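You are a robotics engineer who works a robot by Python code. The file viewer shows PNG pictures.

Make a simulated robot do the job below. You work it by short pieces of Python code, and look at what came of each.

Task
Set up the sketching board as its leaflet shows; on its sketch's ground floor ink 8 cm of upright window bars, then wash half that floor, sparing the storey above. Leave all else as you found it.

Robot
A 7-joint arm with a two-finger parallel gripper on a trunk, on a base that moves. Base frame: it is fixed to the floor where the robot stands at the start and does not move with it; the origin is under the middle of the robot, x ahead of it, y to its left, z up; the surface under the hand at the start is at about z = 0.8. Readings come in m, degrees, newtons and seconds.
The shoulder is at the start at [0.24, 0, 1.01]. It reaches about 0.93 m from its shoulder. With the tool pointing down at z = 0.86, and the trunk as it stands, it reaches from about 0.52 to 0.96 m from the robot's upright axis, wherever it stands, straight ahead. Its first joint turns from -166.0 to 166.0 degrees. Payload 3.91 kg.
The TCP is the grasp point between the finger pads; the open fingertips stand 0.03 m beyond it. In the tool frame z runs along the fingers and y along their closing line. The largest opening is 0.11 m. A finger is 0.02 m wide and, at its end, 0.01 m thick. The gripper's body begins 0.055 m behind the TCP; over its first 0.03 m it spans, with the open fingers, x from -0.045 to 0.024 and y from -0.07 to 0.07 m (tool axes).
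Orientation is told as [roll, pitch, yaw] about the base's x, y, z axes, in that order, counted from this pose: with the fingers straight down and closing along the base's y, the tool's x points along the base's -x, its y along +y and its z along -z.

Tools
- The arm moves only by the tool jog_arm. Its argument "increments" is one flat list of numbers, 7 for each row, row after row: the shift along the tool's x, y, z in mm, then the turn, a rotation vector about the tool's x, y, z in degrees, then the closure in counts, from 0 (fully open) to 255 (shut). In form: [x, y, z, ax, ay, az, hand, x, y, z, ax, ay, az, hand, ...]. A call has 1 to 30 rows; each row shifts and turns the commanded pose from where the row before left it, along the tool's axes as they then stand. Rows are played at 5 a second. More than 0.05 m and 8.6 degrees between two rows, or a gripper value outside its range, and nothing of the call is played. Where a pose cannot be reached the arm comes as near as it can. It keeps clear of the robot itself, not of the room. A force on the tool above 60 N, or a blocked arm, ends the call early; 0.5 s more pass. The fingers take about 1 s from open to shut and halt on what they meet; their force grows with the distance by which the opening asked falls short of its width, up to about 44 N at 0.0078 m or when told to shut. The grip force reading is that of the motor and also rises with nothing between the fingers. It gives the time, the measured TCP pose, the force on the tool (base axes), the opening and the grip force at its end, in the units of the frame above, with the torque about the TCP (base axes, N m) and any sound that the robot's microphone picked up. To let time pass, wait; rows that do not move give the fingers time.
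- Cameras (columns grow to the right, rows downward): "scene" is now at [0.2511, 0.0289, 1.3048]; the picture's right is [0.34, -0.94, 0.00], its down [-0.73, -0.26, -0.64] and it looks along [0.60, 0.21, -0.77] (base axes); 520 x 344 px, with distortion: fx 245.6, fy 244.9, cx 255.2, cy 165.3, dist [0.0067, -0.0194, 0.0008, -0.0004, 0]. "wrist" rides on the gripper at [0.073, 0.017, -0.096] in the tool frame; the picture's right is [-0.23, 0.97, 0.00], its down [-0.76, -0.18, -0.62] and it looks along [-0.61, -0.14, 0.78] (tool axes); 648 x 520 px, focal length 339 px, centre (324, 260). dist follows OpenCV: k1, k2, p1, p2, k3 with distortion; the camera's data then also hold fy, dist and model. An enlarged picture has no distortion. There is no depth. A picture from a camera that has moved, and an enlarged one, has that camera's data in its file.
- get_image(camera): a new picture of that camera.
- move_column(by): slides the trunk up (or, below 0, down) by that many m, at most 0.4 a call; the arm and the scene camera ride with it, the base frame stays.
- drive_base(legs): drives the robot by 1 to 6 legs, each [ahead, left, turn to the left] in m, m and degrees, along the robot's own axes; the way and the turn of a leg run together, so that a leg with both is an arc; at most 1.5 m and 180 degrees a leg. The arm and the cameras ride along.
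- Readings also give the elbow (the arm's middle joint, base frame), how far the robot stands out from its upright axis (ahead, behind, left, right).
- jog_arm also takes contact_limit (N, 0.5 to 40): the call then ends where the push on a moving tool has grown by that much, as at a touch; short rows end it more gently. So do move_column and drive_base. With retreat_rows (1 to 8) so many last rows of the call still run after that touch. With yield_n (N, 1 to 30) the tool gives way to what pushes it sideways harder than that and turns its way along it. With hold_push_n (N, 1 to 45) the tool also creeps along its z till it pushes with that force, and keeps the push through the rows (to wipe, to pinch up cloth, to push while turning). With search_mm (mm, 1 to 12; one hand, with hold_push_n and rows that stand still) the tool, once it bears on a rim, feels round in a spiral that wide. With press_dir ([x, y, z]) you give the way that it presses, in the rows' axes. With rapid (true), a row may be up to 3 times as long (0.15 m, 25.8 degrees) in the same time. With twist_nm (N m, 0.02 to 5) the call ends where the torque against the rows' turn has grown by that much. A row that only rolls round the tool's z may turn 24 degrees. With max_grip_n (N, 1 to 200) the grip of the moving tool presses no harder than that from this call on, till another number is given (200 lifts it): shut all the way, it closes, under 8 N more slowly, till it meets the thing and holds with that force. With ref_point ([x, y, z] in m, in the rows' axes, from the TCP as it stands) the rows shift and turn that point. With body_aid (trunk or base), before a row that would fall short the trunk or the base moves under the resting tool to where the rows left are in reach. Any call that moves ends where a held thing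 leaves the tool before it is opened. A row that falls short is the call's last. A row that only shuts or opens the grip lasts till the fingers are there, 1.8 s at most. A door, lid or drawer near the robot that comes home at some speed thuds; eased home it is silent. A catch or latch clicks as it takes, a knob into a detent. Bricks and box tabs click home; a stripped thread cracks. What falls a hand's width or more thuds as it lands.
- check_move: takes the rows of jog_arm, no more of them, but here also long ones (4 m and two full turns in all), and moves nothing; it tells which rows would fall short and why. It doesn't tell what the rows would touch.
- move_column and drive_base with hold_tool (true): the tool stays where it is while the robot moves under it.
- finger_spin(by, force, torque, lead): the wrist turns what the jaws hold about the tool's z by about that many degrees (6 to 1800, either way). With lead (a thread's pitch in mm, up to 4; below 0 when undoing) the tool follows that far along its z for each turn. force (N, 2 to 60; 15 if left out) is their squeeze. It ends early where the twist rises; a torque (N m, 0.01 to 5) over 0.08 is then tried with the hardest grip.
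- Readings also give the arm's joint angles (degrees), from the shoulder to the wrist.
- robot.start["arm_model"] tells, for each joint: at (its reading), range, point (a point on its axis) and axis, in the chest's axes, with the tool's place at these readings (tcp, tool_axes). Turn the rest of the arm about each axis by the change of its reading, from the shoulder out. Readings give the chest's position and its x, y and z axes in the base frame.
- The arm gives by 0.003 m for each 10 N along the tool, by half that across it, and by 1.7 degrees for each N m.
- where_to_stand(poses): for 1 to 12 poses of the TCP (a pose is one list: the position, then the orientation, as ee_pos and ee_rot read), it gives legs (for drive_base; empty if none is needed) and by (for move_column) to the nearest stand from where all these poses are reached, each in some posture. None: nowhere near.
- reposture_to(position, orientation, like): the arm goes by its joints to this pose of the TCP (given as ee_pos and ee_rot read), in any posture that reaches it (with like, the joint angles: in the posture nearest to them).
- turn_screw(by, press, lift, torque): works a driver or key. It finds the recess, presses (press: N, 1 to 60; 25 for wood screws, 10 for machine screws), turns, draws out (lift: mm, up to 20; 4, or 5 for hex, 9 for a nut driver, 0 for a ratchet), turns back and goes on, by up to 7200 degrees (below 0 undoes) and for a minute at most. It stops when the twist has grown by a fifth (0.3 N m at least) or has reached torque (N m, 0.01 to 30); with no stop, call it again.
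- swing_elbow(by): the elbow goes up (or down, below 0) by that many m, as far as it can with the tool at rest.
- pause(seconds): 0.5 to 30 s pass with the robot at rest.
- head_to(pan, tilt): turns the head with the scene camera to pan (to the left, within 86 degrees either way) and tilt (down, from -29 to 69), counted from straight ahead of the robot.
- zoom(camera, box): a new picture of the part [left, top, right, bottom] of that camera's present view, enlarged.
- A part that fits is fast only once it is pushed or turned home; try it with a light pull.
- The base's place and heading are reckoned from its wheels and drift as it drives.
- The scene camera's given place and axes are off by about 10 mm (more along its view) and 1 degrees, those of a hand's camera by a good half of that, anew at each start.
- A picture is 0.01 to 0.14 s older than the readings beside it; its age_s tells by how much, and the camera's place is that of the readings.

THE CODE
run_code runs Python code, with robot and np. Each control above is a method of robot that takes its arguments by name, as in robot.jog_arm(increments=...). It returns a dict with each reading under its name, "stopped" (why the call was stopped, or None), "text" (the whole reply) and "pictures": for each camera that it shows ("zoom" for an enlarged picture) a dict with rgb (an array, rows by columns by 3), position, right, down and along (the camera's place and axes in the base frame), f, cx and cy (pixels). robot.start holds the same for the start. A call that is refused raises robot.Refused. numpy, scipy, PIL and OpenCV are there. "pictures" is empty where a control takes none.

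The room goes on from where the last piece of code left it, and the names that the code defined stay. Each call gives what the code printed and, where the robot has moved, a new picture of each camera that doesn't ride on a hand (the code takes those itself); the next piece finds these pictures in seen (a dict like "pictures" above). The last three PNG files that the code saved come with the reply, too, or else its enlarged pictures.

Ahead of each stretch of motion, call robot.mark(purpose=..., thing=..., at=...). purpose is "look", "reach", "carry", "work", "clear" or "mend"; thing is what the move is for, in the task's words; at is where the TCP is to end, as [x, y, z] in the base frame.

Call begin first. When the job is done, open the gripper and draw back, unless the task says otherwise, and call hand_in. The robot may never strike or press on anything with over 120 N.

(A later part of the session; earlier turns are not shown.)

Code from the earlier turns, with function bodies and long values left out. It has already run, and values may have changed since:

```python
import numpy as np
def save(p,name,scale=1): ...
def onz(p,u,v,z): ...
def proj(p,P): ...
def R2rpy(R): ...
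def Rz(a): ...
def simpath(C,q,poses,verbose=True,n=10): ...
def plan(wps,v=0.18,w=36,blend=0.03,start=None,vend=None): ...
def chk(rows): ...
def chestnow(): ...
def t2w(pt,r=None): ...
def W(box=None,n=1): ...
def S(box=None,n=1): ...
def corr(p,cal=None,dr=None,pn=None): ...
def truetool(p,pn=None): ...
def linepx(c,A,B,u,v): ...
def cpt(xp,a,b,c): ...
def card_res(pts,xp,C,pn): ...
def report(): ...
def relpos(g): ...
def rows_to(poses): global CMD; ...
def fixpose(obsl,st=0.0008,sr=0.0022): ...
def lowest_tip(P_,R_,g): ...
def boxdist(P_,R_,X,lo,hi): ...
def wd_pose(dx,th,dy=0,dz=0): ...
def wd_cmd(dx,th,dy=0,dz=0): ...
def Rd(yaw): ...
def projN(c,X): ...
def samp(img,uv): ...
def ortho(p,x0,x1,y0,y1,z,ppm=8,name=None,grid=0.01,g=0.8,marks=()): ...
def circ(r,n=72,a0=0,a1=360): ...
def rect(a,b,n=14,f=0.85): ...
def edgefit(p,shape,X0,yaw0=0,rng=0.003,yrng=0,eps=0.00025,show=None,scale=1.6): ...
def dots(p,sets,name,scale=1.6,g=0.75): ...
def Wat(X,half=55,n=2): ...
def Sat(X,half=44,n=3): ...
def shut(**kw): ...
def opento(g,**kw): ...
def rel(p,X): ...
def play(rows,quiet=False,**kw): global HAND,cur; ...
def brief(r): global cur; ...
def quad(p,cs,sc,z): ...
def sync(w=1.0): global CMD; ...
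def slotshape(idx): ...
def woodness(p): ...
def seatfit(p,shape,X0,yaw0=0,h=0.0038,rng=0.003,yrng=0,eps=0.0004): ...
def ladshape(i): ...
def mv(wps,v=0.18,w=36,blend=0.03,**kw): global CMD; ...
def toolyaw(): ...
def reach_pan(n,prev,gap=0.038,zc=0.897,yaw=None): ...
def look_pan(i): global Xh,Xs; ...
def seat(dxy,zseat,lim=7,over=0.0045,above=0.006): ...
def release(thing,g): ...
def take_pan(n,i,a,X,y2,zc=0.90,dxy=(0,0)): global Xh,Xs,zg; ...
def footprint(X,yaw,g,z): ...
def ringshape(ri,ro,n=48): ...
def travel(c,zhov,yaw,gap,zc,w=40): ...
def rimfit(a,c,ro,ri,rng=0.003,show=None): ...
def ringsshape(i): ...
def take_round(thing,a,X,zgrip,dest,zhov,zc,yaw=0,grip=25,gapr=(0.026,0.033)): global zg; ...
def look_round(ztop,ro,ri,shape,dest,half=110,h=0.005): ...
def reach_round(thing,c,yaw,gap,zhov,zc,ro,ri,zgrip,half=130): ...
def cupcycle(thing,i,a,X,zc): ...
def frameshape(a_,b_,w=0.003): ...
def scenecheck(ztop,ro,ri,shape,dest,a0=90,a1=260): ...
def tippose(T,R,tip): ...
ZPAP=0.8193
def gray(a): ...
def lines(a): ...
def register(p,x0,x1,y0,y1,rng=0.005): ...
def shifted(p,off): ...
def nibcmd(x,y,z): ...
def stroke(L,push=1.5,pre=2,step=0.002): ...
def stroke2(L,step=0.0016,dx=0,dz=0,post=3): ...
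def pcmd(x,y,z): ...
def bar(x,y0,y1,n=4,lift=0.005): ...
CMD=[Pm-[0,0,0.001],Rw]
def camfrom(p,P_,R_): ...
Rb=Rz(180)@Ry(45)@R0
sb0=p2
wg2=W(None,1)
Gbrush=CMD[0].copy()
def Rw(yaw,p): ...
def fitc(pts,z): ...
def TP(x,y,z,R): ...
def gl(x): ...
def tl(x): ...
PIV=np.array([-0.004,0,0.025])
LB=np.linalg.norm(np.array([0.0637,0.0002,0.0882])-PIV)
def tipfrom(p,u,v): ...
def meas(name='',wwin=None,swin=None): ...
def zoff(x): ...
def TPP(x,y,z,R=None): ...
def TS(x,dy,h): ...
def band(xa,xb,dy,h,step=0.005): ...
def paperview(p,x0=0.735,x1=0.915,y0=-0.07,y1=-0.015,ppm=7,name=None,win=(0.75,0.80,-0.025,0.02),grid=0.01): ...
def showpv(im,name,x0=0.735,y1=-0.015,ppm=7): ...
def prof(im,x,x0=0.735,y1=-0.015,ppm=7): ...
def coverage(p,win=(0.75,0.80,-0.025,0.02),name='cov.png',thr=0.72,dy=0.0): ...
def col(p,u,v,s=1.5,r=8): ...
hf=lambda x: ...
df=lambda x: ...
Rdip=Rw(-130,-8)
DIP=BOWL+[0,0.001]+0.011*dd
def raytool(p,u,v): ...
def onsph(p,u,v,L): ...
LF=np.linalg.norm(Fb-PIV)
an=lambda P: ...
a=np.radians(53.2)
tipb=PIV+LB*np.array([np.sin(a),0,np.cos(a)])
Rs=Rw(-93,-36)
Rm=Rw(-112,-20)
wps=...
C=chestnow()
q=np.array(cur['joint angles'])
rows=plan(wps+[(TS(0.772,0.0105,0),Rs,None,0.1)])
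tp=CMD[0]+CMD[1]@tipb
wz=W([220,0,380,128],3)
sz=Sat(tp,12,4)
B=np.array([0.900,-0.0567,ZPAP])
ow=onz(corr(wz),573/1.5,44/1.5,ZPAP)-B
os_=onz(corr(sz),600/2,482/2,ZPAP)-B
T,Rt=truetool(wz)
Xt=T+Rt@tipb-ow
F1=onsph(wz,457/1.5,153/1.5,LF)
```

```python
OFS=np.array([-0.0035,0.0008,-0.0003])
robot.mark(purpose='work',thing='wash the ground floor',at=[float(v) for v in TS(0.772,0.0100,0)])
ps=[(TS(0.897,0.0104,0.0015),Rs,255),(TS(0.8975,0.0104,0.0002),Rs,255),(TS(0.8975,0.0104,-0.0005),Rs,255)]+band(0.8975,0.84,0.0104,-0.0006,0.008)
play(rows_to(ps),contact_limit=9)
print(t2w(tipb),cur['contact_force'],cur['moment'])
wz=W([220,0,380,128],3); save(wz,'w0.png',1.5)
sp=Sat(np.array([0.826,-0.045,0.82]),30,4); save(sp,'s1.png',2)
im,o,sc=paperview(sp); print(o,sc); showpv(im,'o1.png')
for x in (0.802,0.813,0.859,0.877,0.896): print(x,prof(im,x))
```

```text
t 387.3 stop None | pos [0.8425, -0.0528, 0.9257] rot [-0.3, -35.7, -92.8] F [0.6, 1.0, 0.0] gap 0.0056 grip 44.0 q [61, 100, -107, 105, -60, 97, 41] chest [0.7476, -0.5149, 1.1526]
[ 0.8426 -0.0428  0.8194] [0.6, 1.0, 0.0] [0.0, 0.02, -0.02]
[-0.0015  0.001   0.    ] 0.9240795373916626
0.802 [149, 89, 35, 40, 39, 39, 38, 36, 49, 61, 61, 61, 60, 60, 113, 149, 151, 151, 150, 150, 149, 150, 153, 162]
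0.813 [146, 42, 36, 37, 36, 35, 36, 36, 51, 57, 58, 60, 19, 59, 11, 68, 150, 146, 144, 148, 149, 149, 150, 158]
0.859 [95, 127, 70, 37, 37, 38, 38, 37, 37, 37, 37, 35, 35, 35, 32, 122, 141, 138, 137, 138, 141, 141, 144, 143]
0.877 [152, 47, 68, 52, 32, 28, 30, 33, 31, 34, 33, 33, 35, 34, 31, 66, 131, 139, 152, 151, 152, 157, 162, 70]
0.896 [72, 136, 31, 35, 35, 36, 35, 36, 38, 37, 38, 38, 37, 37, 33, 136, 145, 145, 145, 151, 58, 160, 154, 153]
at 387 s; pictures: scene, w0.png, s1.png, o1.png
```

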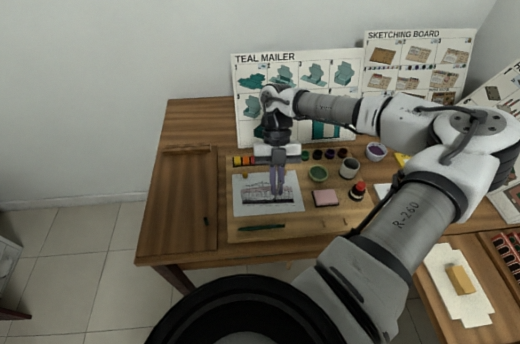

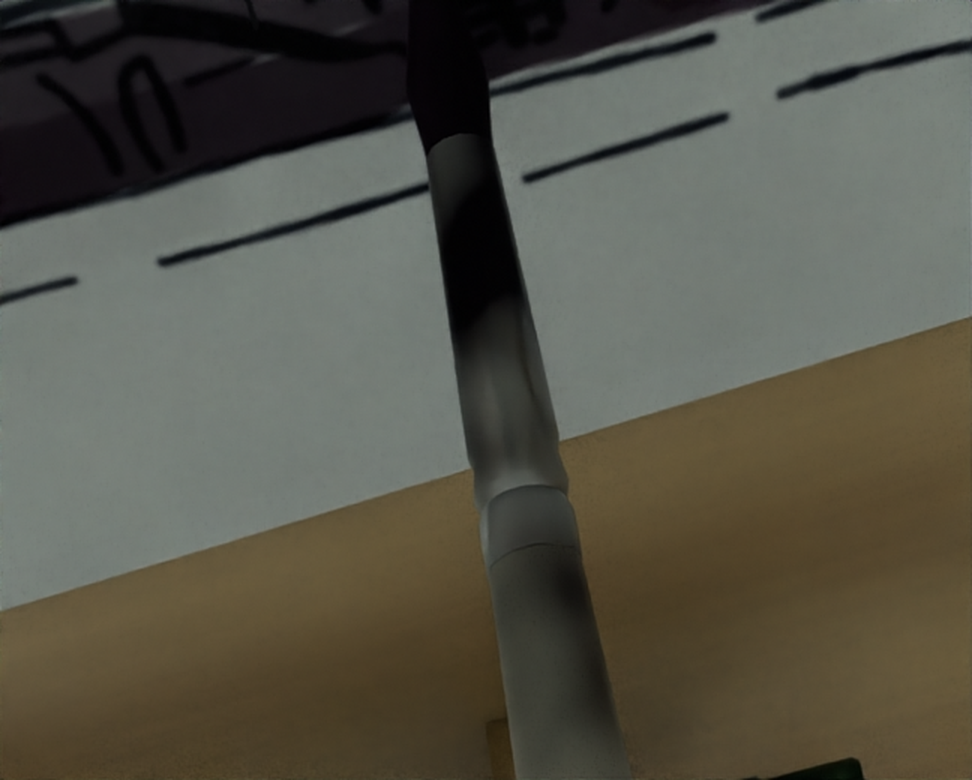

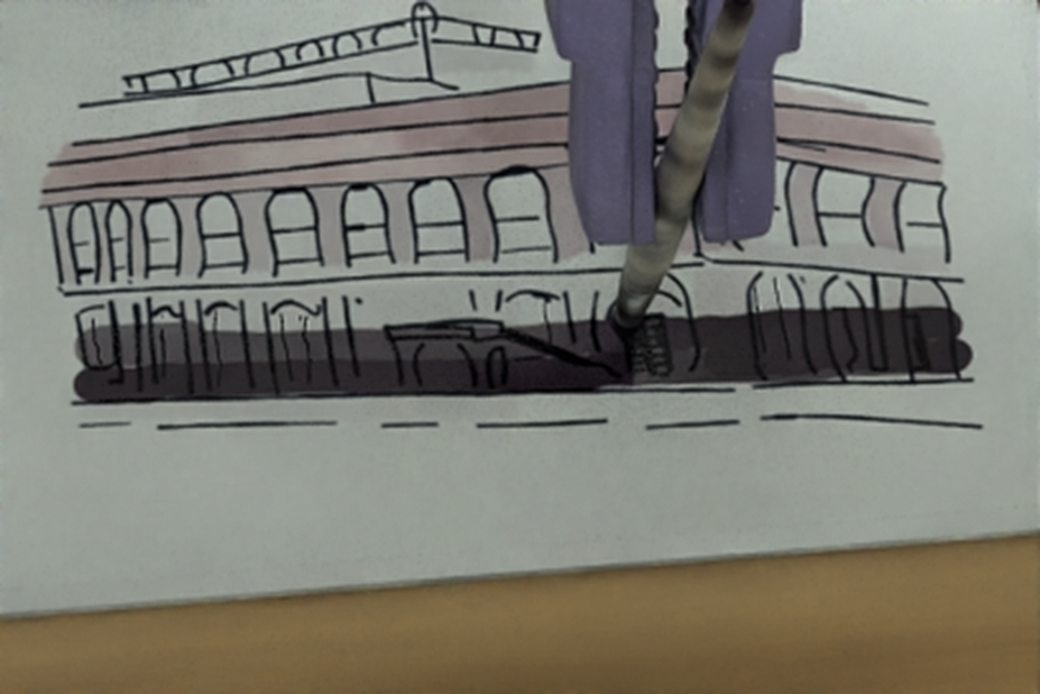

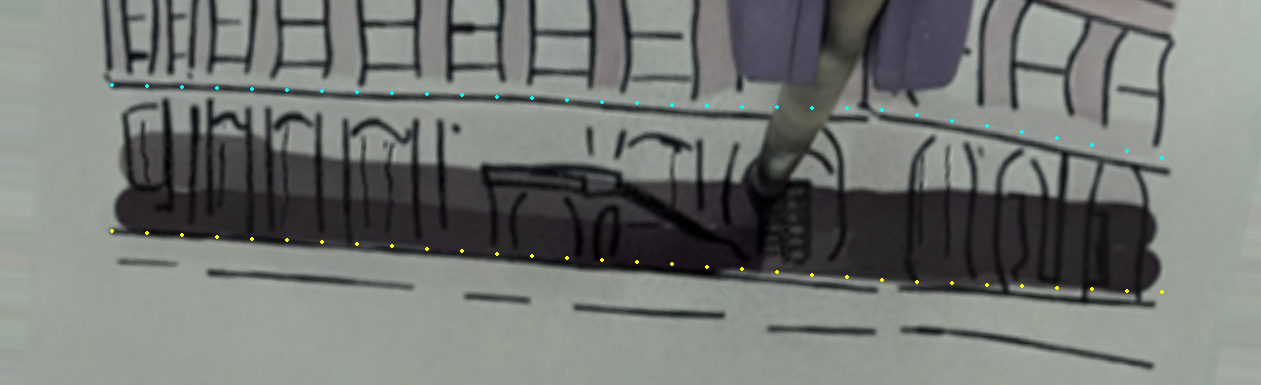

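```python
ps=band(0.84,0.774,lambda x:np.interp(x,[0.774,0.84],[0.0098,0.0102]),lambda x:np.interp(x,[0.774,0.83,0.84],[-0.0011,-0.0010,-0.0009]),0.008)
play(rows_to(ps),contact_limit=9)
print(t2w(tipb),cur['contact_force'],cur['moment'])
wz=W([220,0,380,128],3); save(wz,'w0.png',1.5)
sp=Sat(np.array([0.826,-0.045,0.82]),30,4); save(sp,'s1.png',2)
im,o,sc=paperview(sp,win=(0.81,0.89,-0.028,0.01)); print(o,sc); showpv(im,'o1.png')
for x in (0.802,0.813,0.829,0.84,0.859,0.877,0.896): print(x,prof(im,x))
```

```text
t 390.3 stop None | pos [0.7774, -0.0502, 0.9256] rot [-0.5, -35.8, -92.8] F [-0.1, -0.8, -0.5] gap 0.0056 grip 44.3 q [54, 100, -106, 106, -57, 95, 48] chest [0.7475, -0.5149, 1.1526]
[ 0.7772 -0.0403  0.8193] [-0.1, -0.8, -0.5] [0.0, 0.01, -0.01]
[-0.0017 -0.0001  0.    ] 0.8808005452156067
0.802 [143, 146, 95, 36, 40, 40, 39, 40, 38, 50, 62, 44, 41, 40, 42, 42, 39, 82, 145, 145, 143, 144, 144, 149]
0.813 [145, 145, 45, 40, 42, 42, 42, 40, 41, 54, 52, 42, 43, 21, 43, 21, 25, 137, 144, 146, 148, 149, 149, 149]
0.829 [158, 161, 28, 43, 44, 45, 47, 47, 46, 58, 32, 18, 25, 45, 45, 44, 44, 158, 161, 161, 159, 55, 153, 160]
0.84 [157, 149, 60, 63, 47, 46, 31, 41, 54, 58, 45, 45, 47, 47, 46, 40, 93, 138, 132, 126, 126, 146, 159, 160]
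0.859 [158, 94, 134, 71, 40, 37, 39, 39, 38, 37, 37, 37, 36, 35, 35, 33, 124, 145, 145, 146, 146, 146, 148, 149]
0.877 [163, 154, 47, 72, 54, 34, 32, 30, 32, 30, 33, 32, 32, 35, 35, 33, 69, 147, 152, 153, 152, 153, 158, 168]
0.896 [165, 74, 140, 34, 35, 36, 37, 36, 37, 39, 38, 38, 38, 37, 36, 37, 138, 145, 146, 145, 152, 57, 157, 151]
at 390 s; pictures: scene, w0.png, s1.png, o1.png
```

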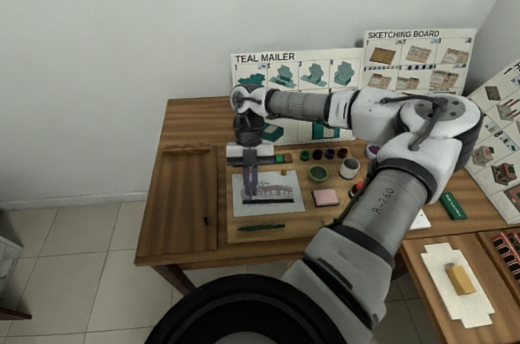

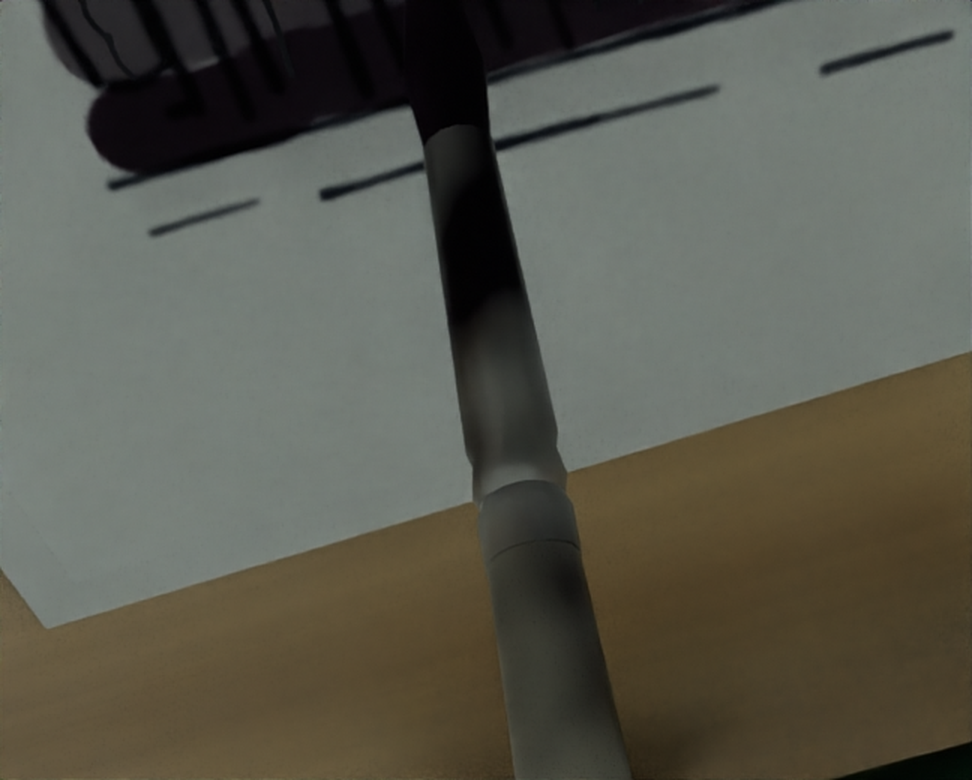

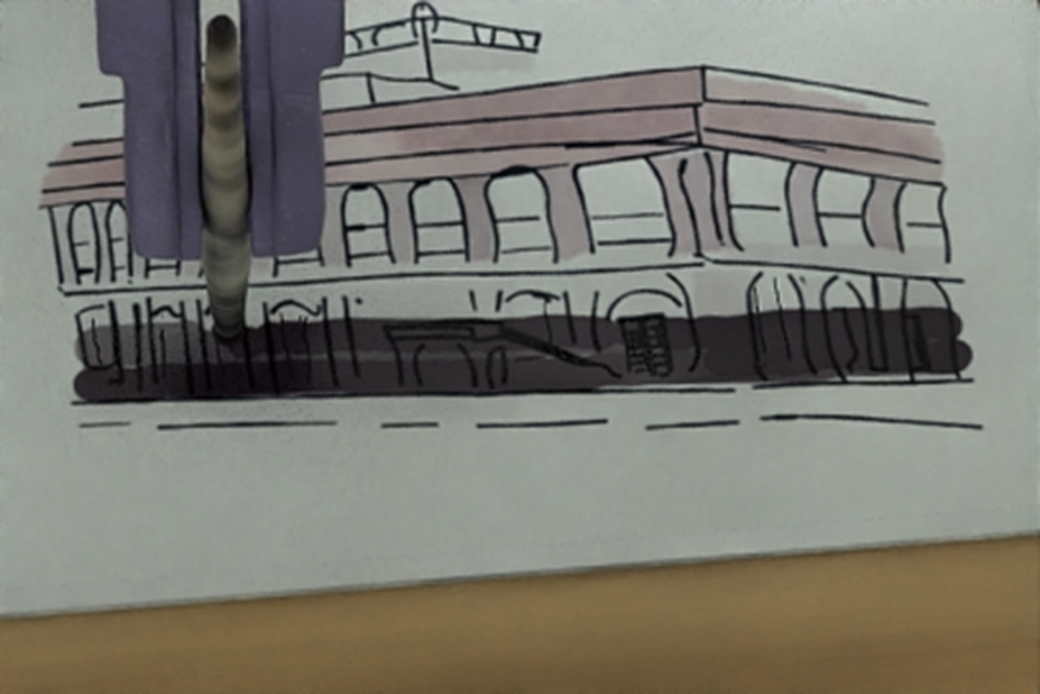

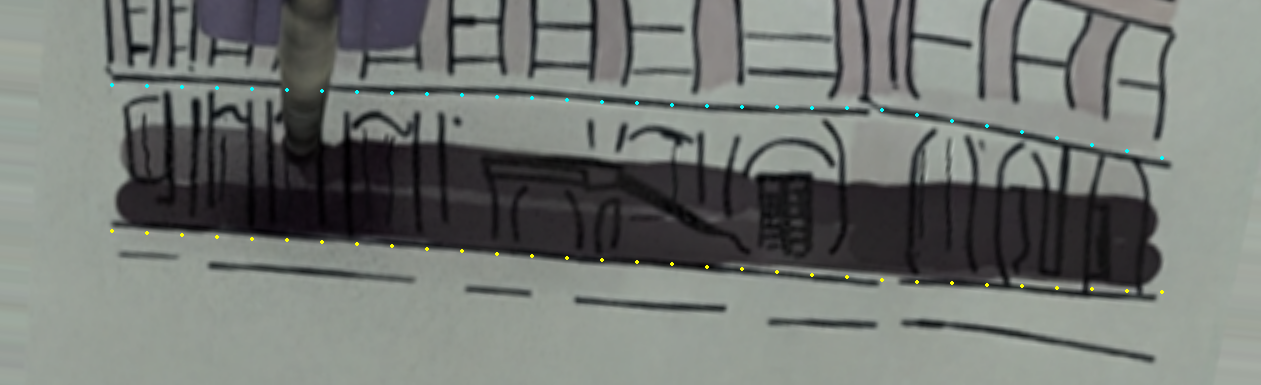

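```python
F1=onsph(wz,456/1.5,134/1.5,LF); ang=an(F1); print(ang,F1)
a=np.radians(ang); tipb=PIV+LB*np.array([np.sin(a),0,np.cos(a)]); print(tipb)
pb=45-(ang-46.9); Rback=Rw(-180,pb)
PIVW=Gbrush+Rb@PIV; print(PIVW,pb)
Gback=PIVW-Rback@PIV+np.array([-0.0025,0,0])   # CMD runs 3.5 mm ahead in x since the last stop; measured again at the hover
Gback=PIVW-Rback@PIV
tp=CMD[0]+CMD[1]@tipb
R2=Rw(-130,-15);R3=Rw(-165,15)
wps=[(TP(tp[0]+0.002,tp[1]-0.002,0.836,Rs),Rs,None,0.06),
     (TP(0.87,-0.075,0.875,R2),R2,None,0.2),
     (TP(1.0,-0.112,0.885,R3),R3,None,0.2),
     (Gback+[0.002,0,0.020],Rback,None,0.12)]
C=chestnow(); q=np.array(cur['joint angles'])
simpath(C,q,[(a,b) for a,b,_,_ in wps]+[(Gback,Rback)])
for P,R,_,_ in wps: print(P.round(3))
rows=plan(wps); print(len(rows)); chk(rows)
```

```text
54.47735787740171 [0.0613 0.0004 0.0716]
[0.0714 0.     0.0788]
[ 1.0032 -0.1266  0.8265] 37.42264212259829
    [  55.  101. -105.  107.  -56.   96.   49.] [ 1.02 -0.19  1.21] 0.0
    [ 84. 109. -96. 130. -64.  75.  79.] [ 1.08 -0.35  1.27] 0.0
    [  92.  114. -101.  144.  -97.   73.  128.] [ 1.08 -0.39  1.29] 0.0
    [  77.  112. -125.  136. -120.   83.  154.] [ 1.07 -0.31  1.27] 0.0
    [  75.  110. -128.  135. -122.   83.  156.] [ 1.08 -0.3   1.25] 0.0
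[ 0.779 -0.052  0.942]
[ 0.839 -0.112  0.97 ]
[ 0.914 -0.135  0.943]
[ 0.993 -0.127  0.869]
20
20 rows: every row is in reach
at 390 s; pictures: scene
```

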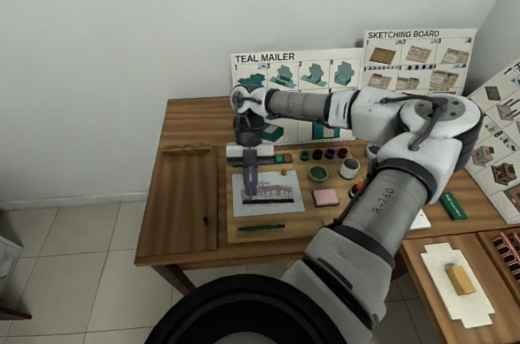

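```python
robot.mark(purpose='carry',thing='brush back to its cradles',at=[float(v) for v in Gback])
mv(wps)
wh=W(None,1); save(wh,'w0.png',1.6)
sh=Sat(np.array([1.0,-0.127,0.84]),52,4); save(sh,'s1.png',2)
sp=Sat(np.array([0.826,-0.03,0.82]),34,5); save(sp,'s2.png',2)
```

```text
t 394.8 stop None | pos [0.9933, -0.1259, 0.8687] rot [0.0, 37.4, -179.7] F [0.4, -0.2, -0.1] gap 0.0056 grip 43.8 q [82, 104, -120, 136, -124, 90, 149] chest [0.7483, -0.5158, 1.153]
at 395 s; pictures: scene, w0.png, s1.png, s2.png
```

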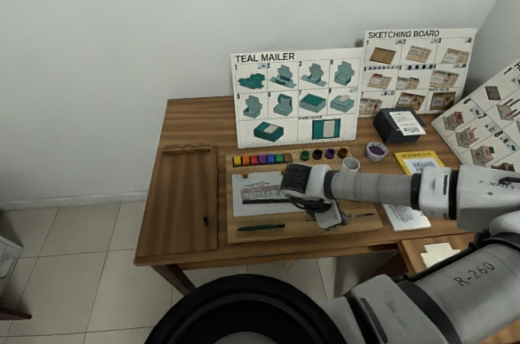

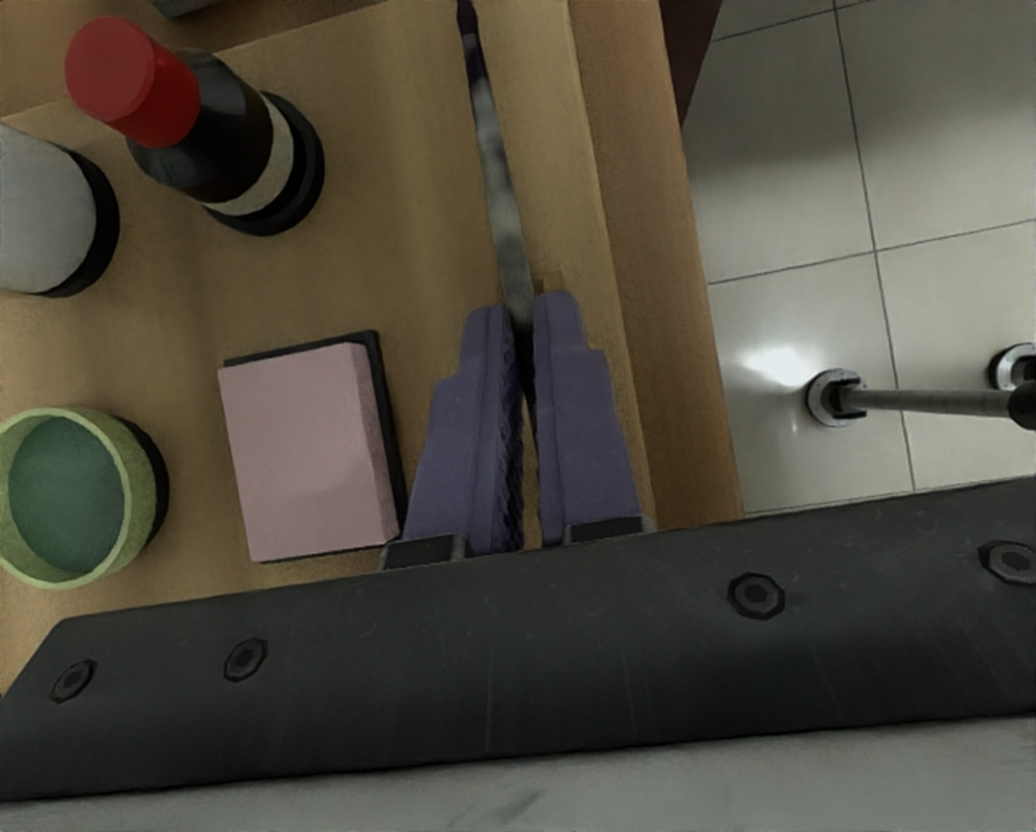

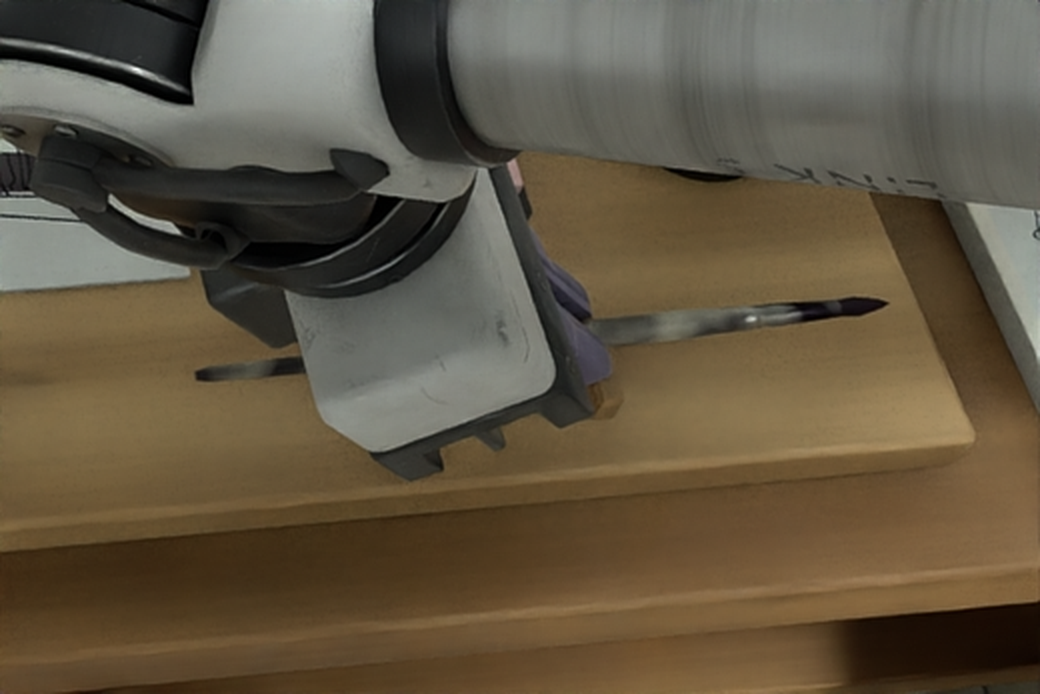

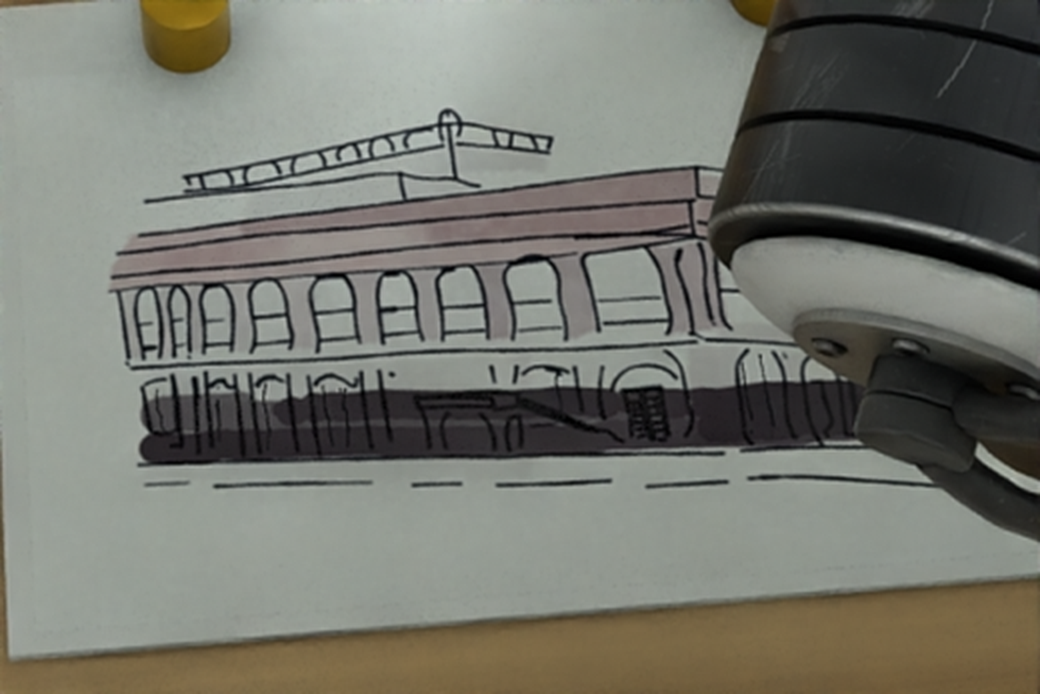

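```python
c0=corr(wg2); c1=corr(wh)
d=[]
for (a0,b0),(a1,b1),z in [((173,364),(218,369),0.833),((319,335),(352,342),0.833),((190,585),(251,560),0.833),((352,327),(377,331),0.8213)]:
    P0_=onz(c0,a0/1.6,b0/1.6,z);P1_=onz(c1,a1/1.6,b1/1.6,z); d.append(P1_-P0_); print(P0_.round(4),(P1_-P0_).round(4))
d=np.mean(d,0)
T0_,R0_=truetool(wg2); T1_,R1_=truetool(wh)
print('piv at grasp',T0_+R0_@PIV,'now',T1_+R1_@PIV-d)
print('tip at grasp',T0_+R0_@np.array([0.0637,0.0002,0.0882]),'now',T1_+R1_@tipb-d)
cs=corr(sh)
def ony(c,u,v,y):
    A_=onz(c,u,v,0.8);B_=onz(c,u,v,0.9); s=(y-A_[1])/(B_[1]-A_[1]); return A_+s*(B_-A_)
yb=(T1_+R1_@PIV)[1]
print('scene tip',ony(cs,888/2,302/2,yb),'rear',ony(cs,195/2,374/2,yb))
cs0=corr(sb0)
print('before: tip',ony(cs0,869/2,364/2,-0.1275),'rear',ony(cs0,375/2,415/2,-0.1275))
wc=Wat(np.array([1.025,-0.128,0.828]),45,3); save(wc,'w0.png',1.5)
print(R2rpy(R0_),R2rpy(R1_))
```

```text
[ 1.0202 -0.0309  0.833 ] [0.0005 0.0018 0.    ]
[ 1.0193 -0.0746  0.833 ] [0.0011 0.0014 0.    ]
[ 0.9606 -0.03    0.833 ] [0.0008 0.0018 0.    ]
[ 1.0237 -0.0786  0.8213] [0.0006 0.0019 0.    ]
piv at grasp [ 1.0044 -0.1281  0.8269] now [ 1.0046 -0.1275  0.8462]
tip at grasp [ 1.0969 -0.1282  0.8298] now [ 1.0972 -0.127   0.8493]
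scene tip [ 1.0983 -0.1258  0.8466] rear [ 0.9122 -0.1258  0.842 ]
before: tip [ 1.0963 -0.1275  0.8273] rear [ 0.9111 -0.1275  0.8234]
[ -0.3358  44.8026 179.839 ] [  -0.0303   37.4243 -179.704 ]
at 395 s; pictures: w0.png
```

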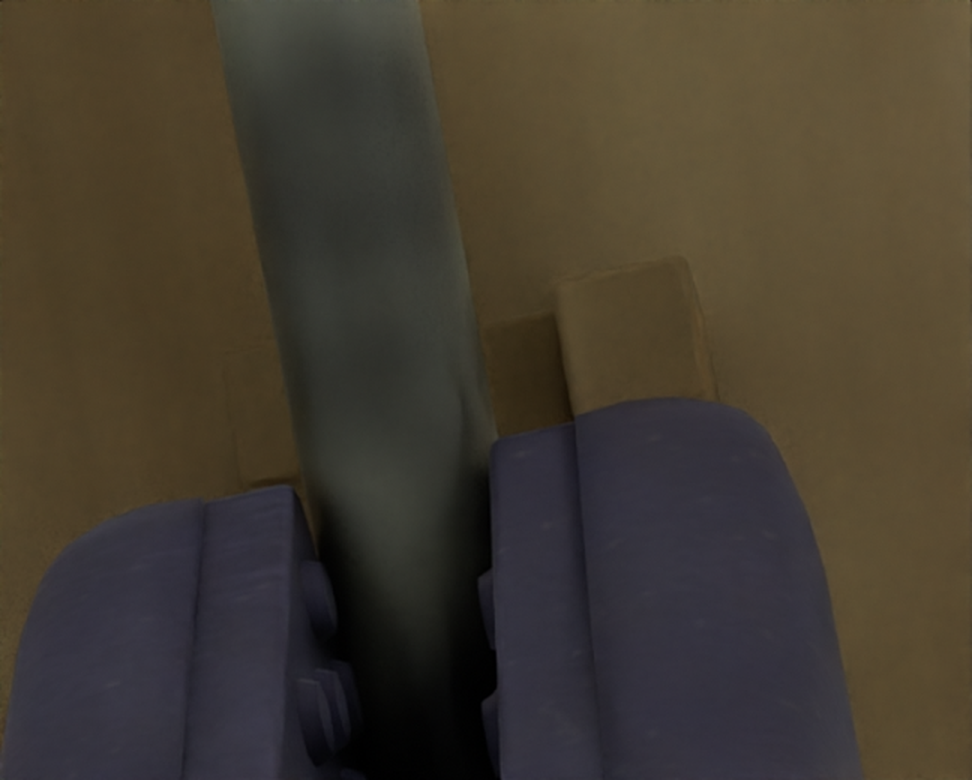

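```python
Rback2=Rz(-0.45)@Rback
P=CMD[0]+np.array([-0.001,-0.0005,0])
ps=[(P+[0,0,-h],Rback2,255) for h in (0.005,0.010,0.013,0.015,0.0165,0.0175,0.0183,0.019,0.0197)]
play(rows_to(ps),contact_limit=2.5)
wh2=W(None,1); save(wh2,'w0.png',1.6)
sh=Sat(np.array([1.0,-0.127,0.83]),52,4); save(sh,'s1.png',2)
T1_,R1_=truetool(wh2); print('piv',T1_+R1_@PIV,'tip',T1_+R1_@tipb)
```

```text
t 397.3 stop stopped in row 9: the force on the tool changed by as much as was asked; the commanded pose now lies on the row's line, as far along as the tool got | pos [0.9915, -0.126, 0.8509] rot [0.0, 37.4, 179.5] F [-0.3, -1.0, 0.6] gap 0.0056 grip 43.3 q [80, 102, -123, 135, -125, 91, 151] chest [0.7483, -0.5159, 1.153]
   >> stopped in row 9: the force on the tool changed by as much as was asked; the commanded pose now lies on the row's line, as far along as the tool got
piv [ 1.0022 -0.1281  0.8284] tip [ 1.0947 -0.1291  0.8314]
at 397 s; pictures: scene, w0.png, s1.png
```

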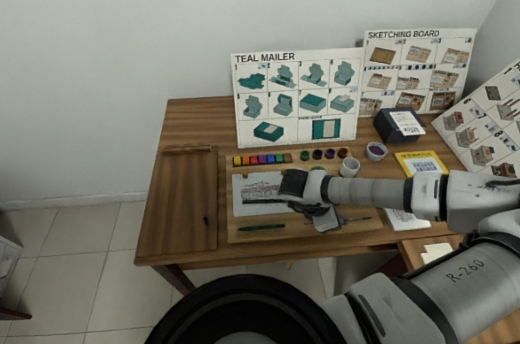

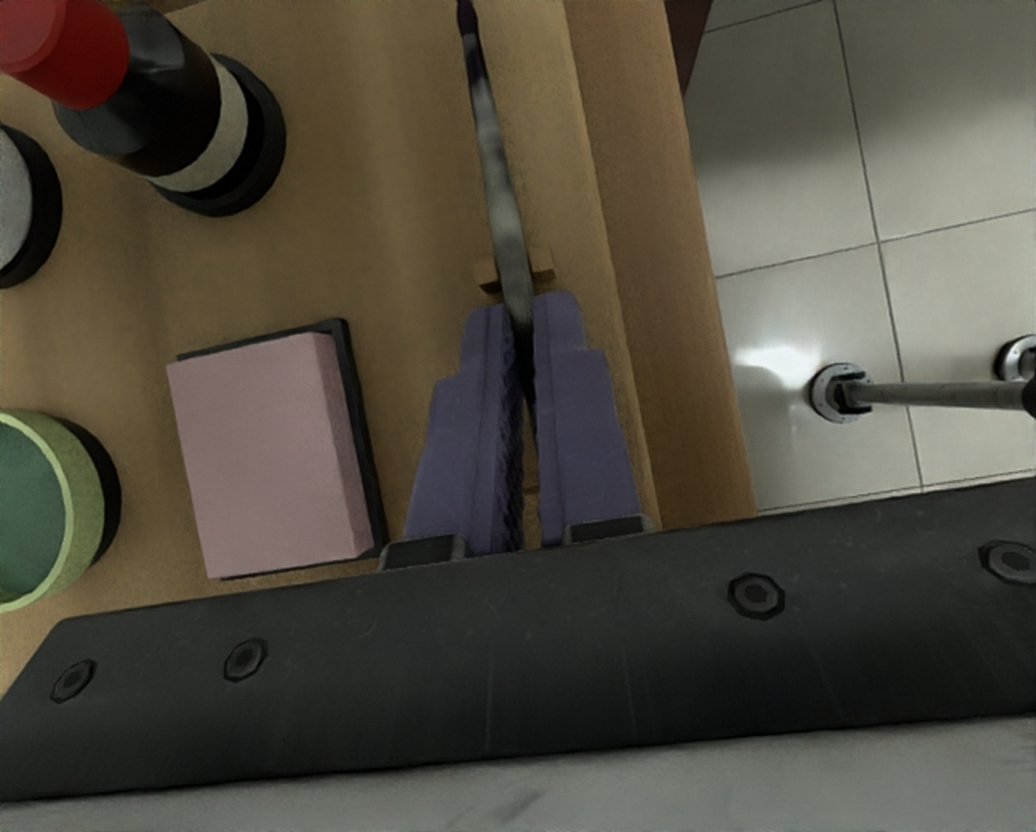

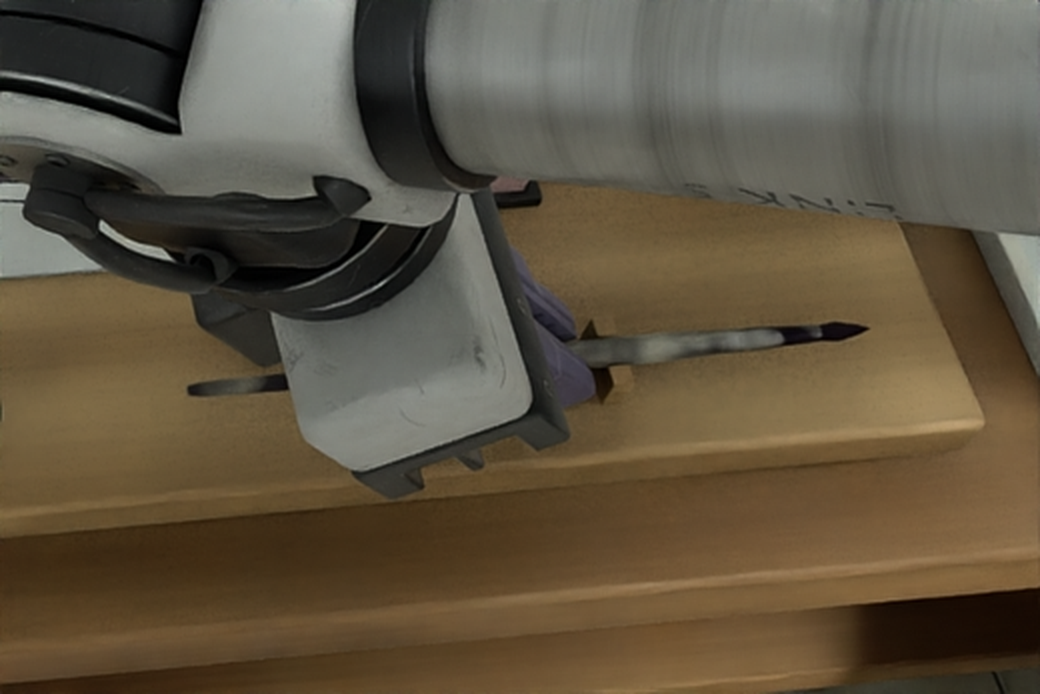

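```python
release('brush',0.03)
w3=W(None,1); save(w3,'w0.png',1.6)
sh=Sat(np.array([1.0,-0.127,0.83]),52,4); save(sh,'s1.png',2)
```

```text
at 398 s; pictures: scene, w0.png, s1.png
```

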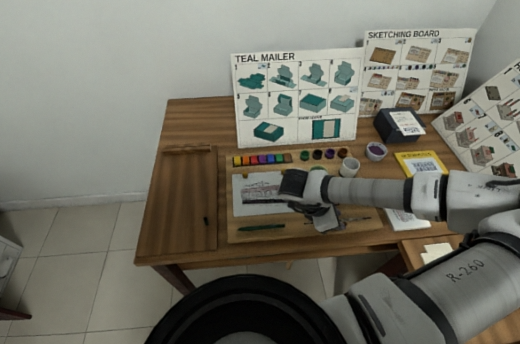

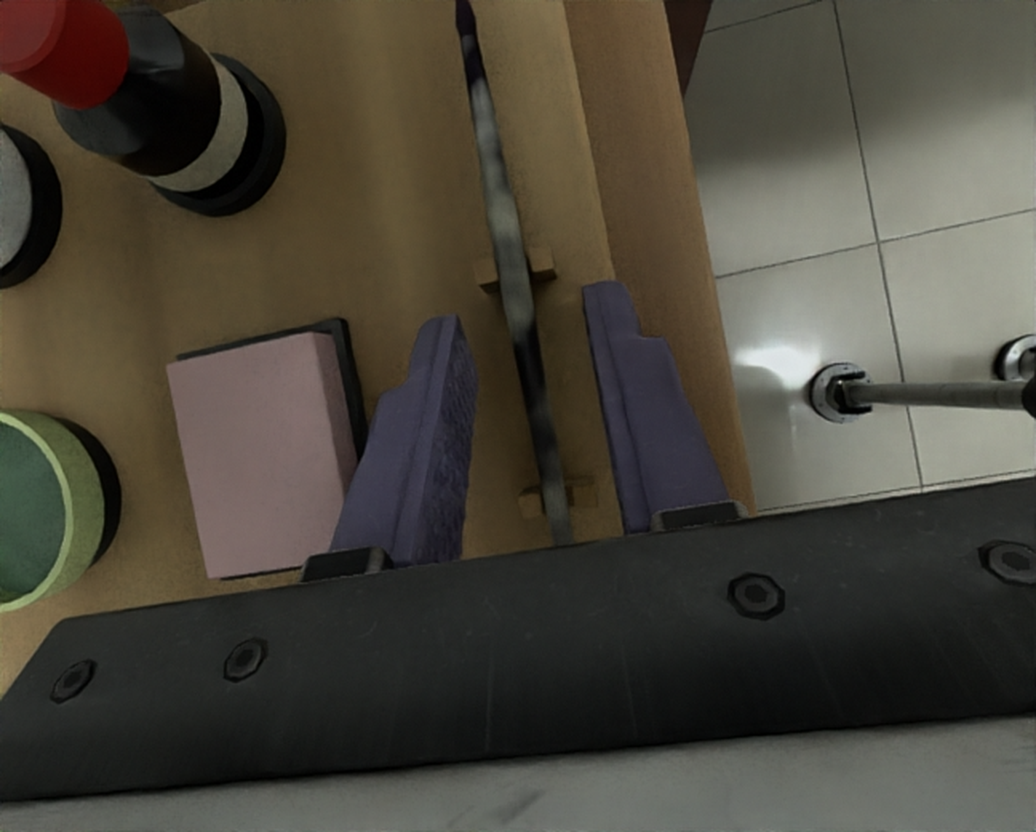

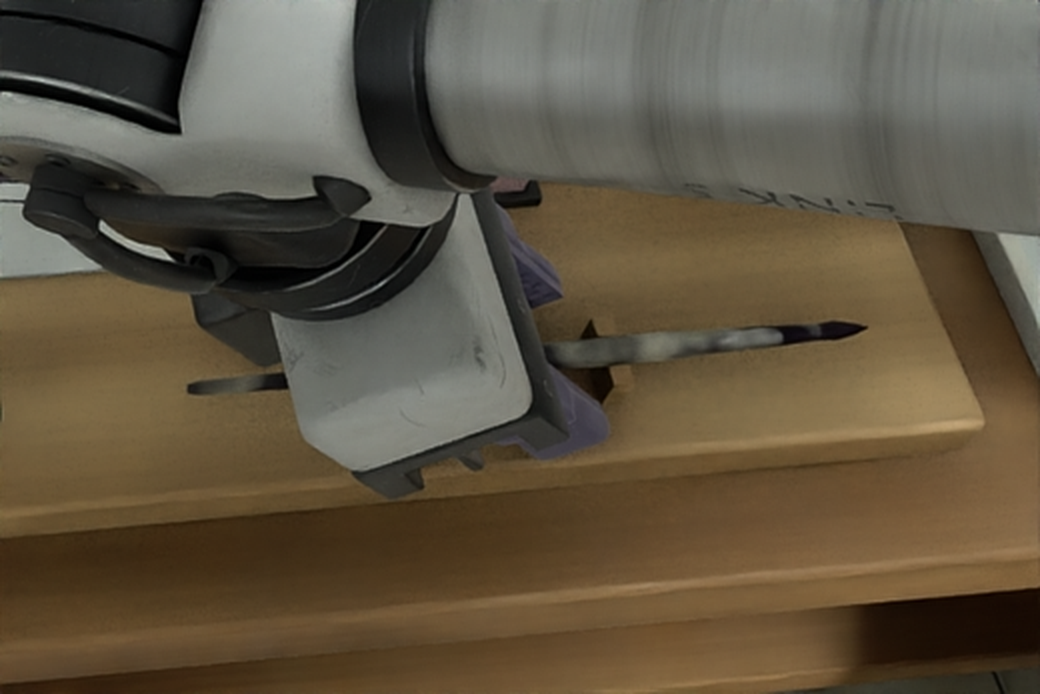

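```python
P=CMD[0].copy()
Rend=Rw(-170,5)
wps=[(P+[0,0,0.05],Rback2,None,0.10),(np.array([1.15,-0.15,0.99]),Rend,0,0.2)]
rows=plan(wps); chk(rows)
robot.mark(purpose='clear',thing='brush',at=[1.15,-0.15,0.99])
mv(wps)
f0=S(None,1); save(f0,'s0.png',2)
f1=Sat(np.array([0.92,0.0,0.82]),88,4); save(f1,'s1.png',2)
f2=Sat(np.array([0.826,-0.02,0.82]),42,5); save(f2,'s2.png',2)
```

```text
9 rows: every row is in reach
t 400.3 stop None | pos [1.1502, -0.1532, 0.9924] rot [-0.1, 5.0, -170.2] F [0.0, 0.0, -0.2] gap 0.1098 grip 0.1 q [111, 105, -95, 111, -82, 79, 79] chest [0.7475, -0.5149, 1.1577]
at 400 s; pictures: scene, s0.png, s1.png, s2.png
```

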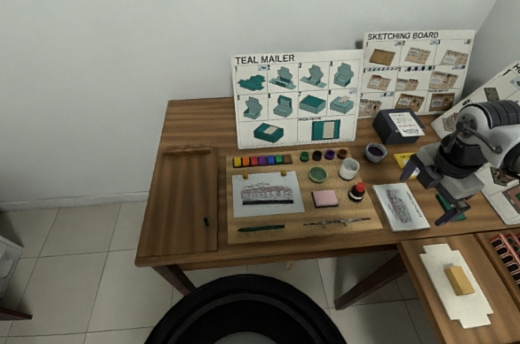

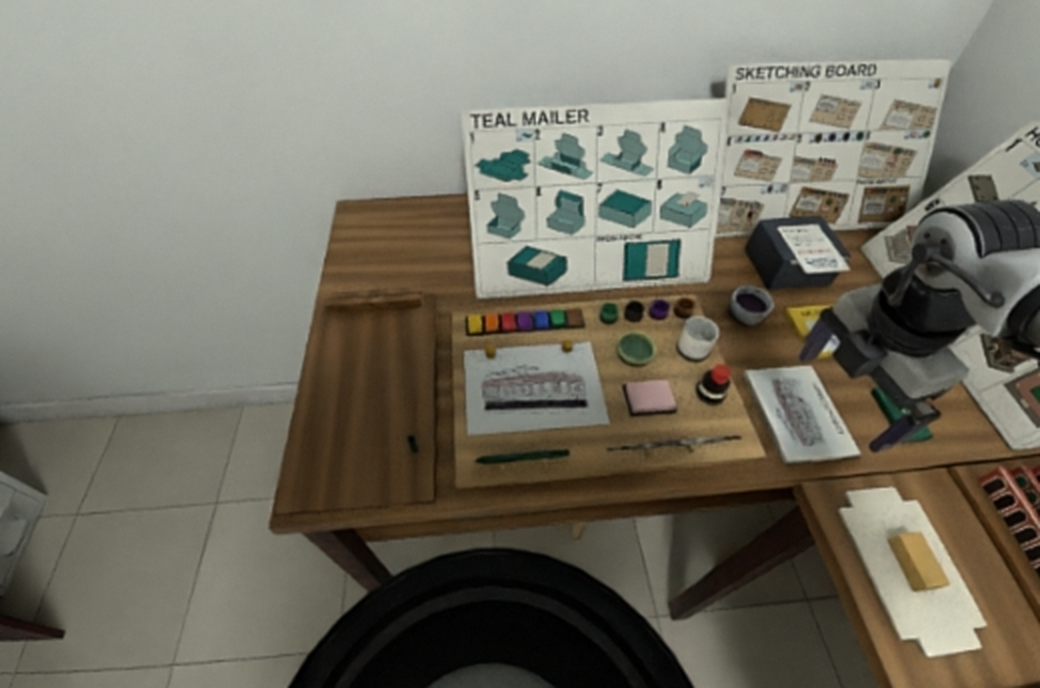

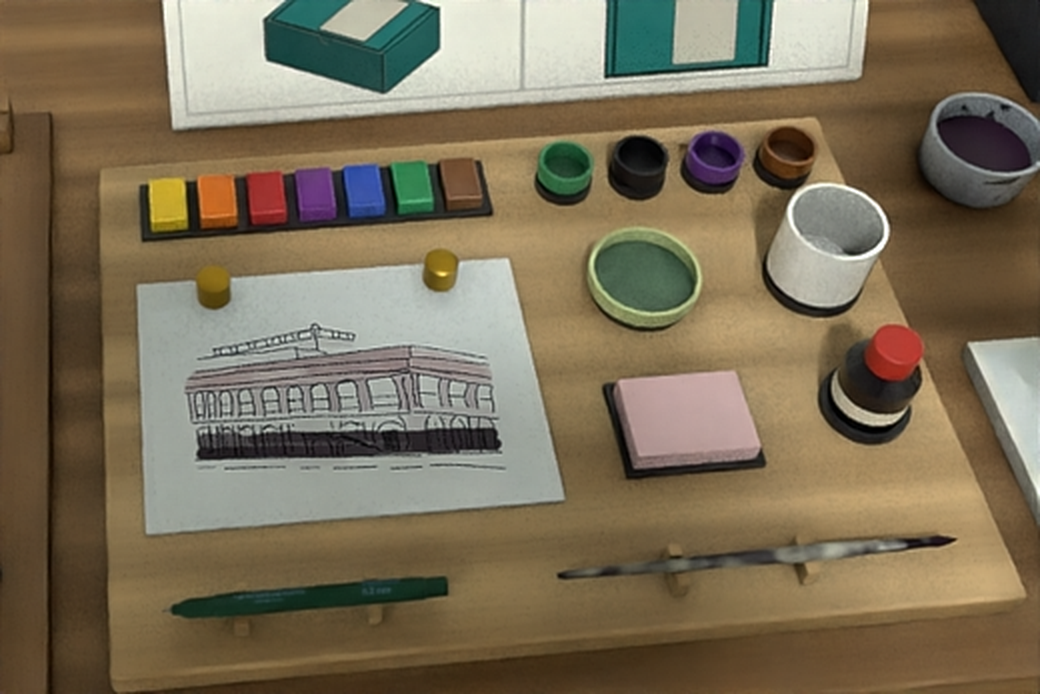

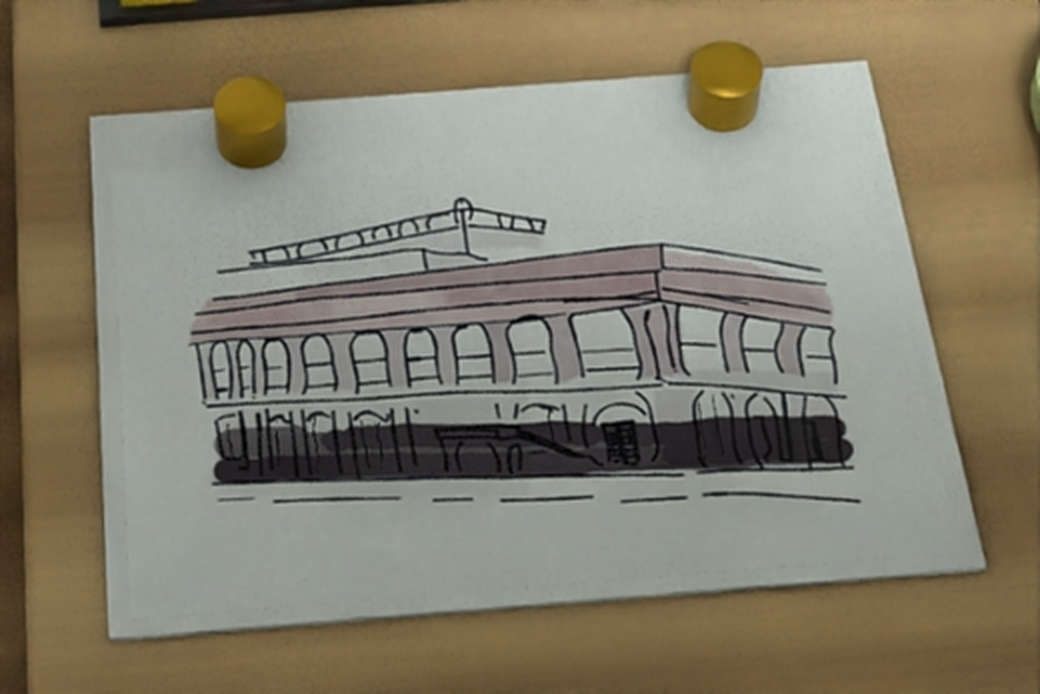

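```python
fp=Sat(np.array([0.826,-0.035,0.82]),31,6)
cv,area,m,fl,XX,YY,o,sc=coverage(fp,win=(0.76,0.89,-0.025,0.015),thr=0.58); print('coverage',cv,area,o,sc)
up=(XX>=0.751)&(XX<=0.901)&(YY>tl(XX)); print('dark blobs above string course mm2',(m&up).sum()/64)
edge=[(round(float(x),3),round(float(1000*(tl(x)-YY[:,0][np.where((m&fl)[:,int((x-0.735)*8000)])[0].min()])),1)) for x in np.arange(0.757,0.9,0.012)]; print(edge)
lf=S([355,25,480,120],4); save(lf,'s1.png',2)
zb=Sat(np.array([0.778,-0.038,0.82]),12,6); a=zb['rgb'].astype(float)
from PIL import Image
Image.fromarray(np.clip(255*(a/255)**0.6*1.1,0,255).astype('uint8')).resize((1040,692),Image.BICUBIC).save('s2.png')
```

```text
coverage 0.615664026662173 3338.0625 [-0.0016  0.0004  0.    ] 0.7513143420219421
dark blobs above string course mm2 59.4375
[(0.757, 5.9), (0.769, 6.3), (0.781, 7.5), (0.793, 5.1), (0.805, 7.9), (0.817, 8.4), (0.829, 8.6), (0.841, 9.7), (0.853, 10.8), (0.865, 10.1), (0.877, 8.8), (0.889, 8.0)]
at 400 s; pictures: cov.png, s1.png, s2.png
```

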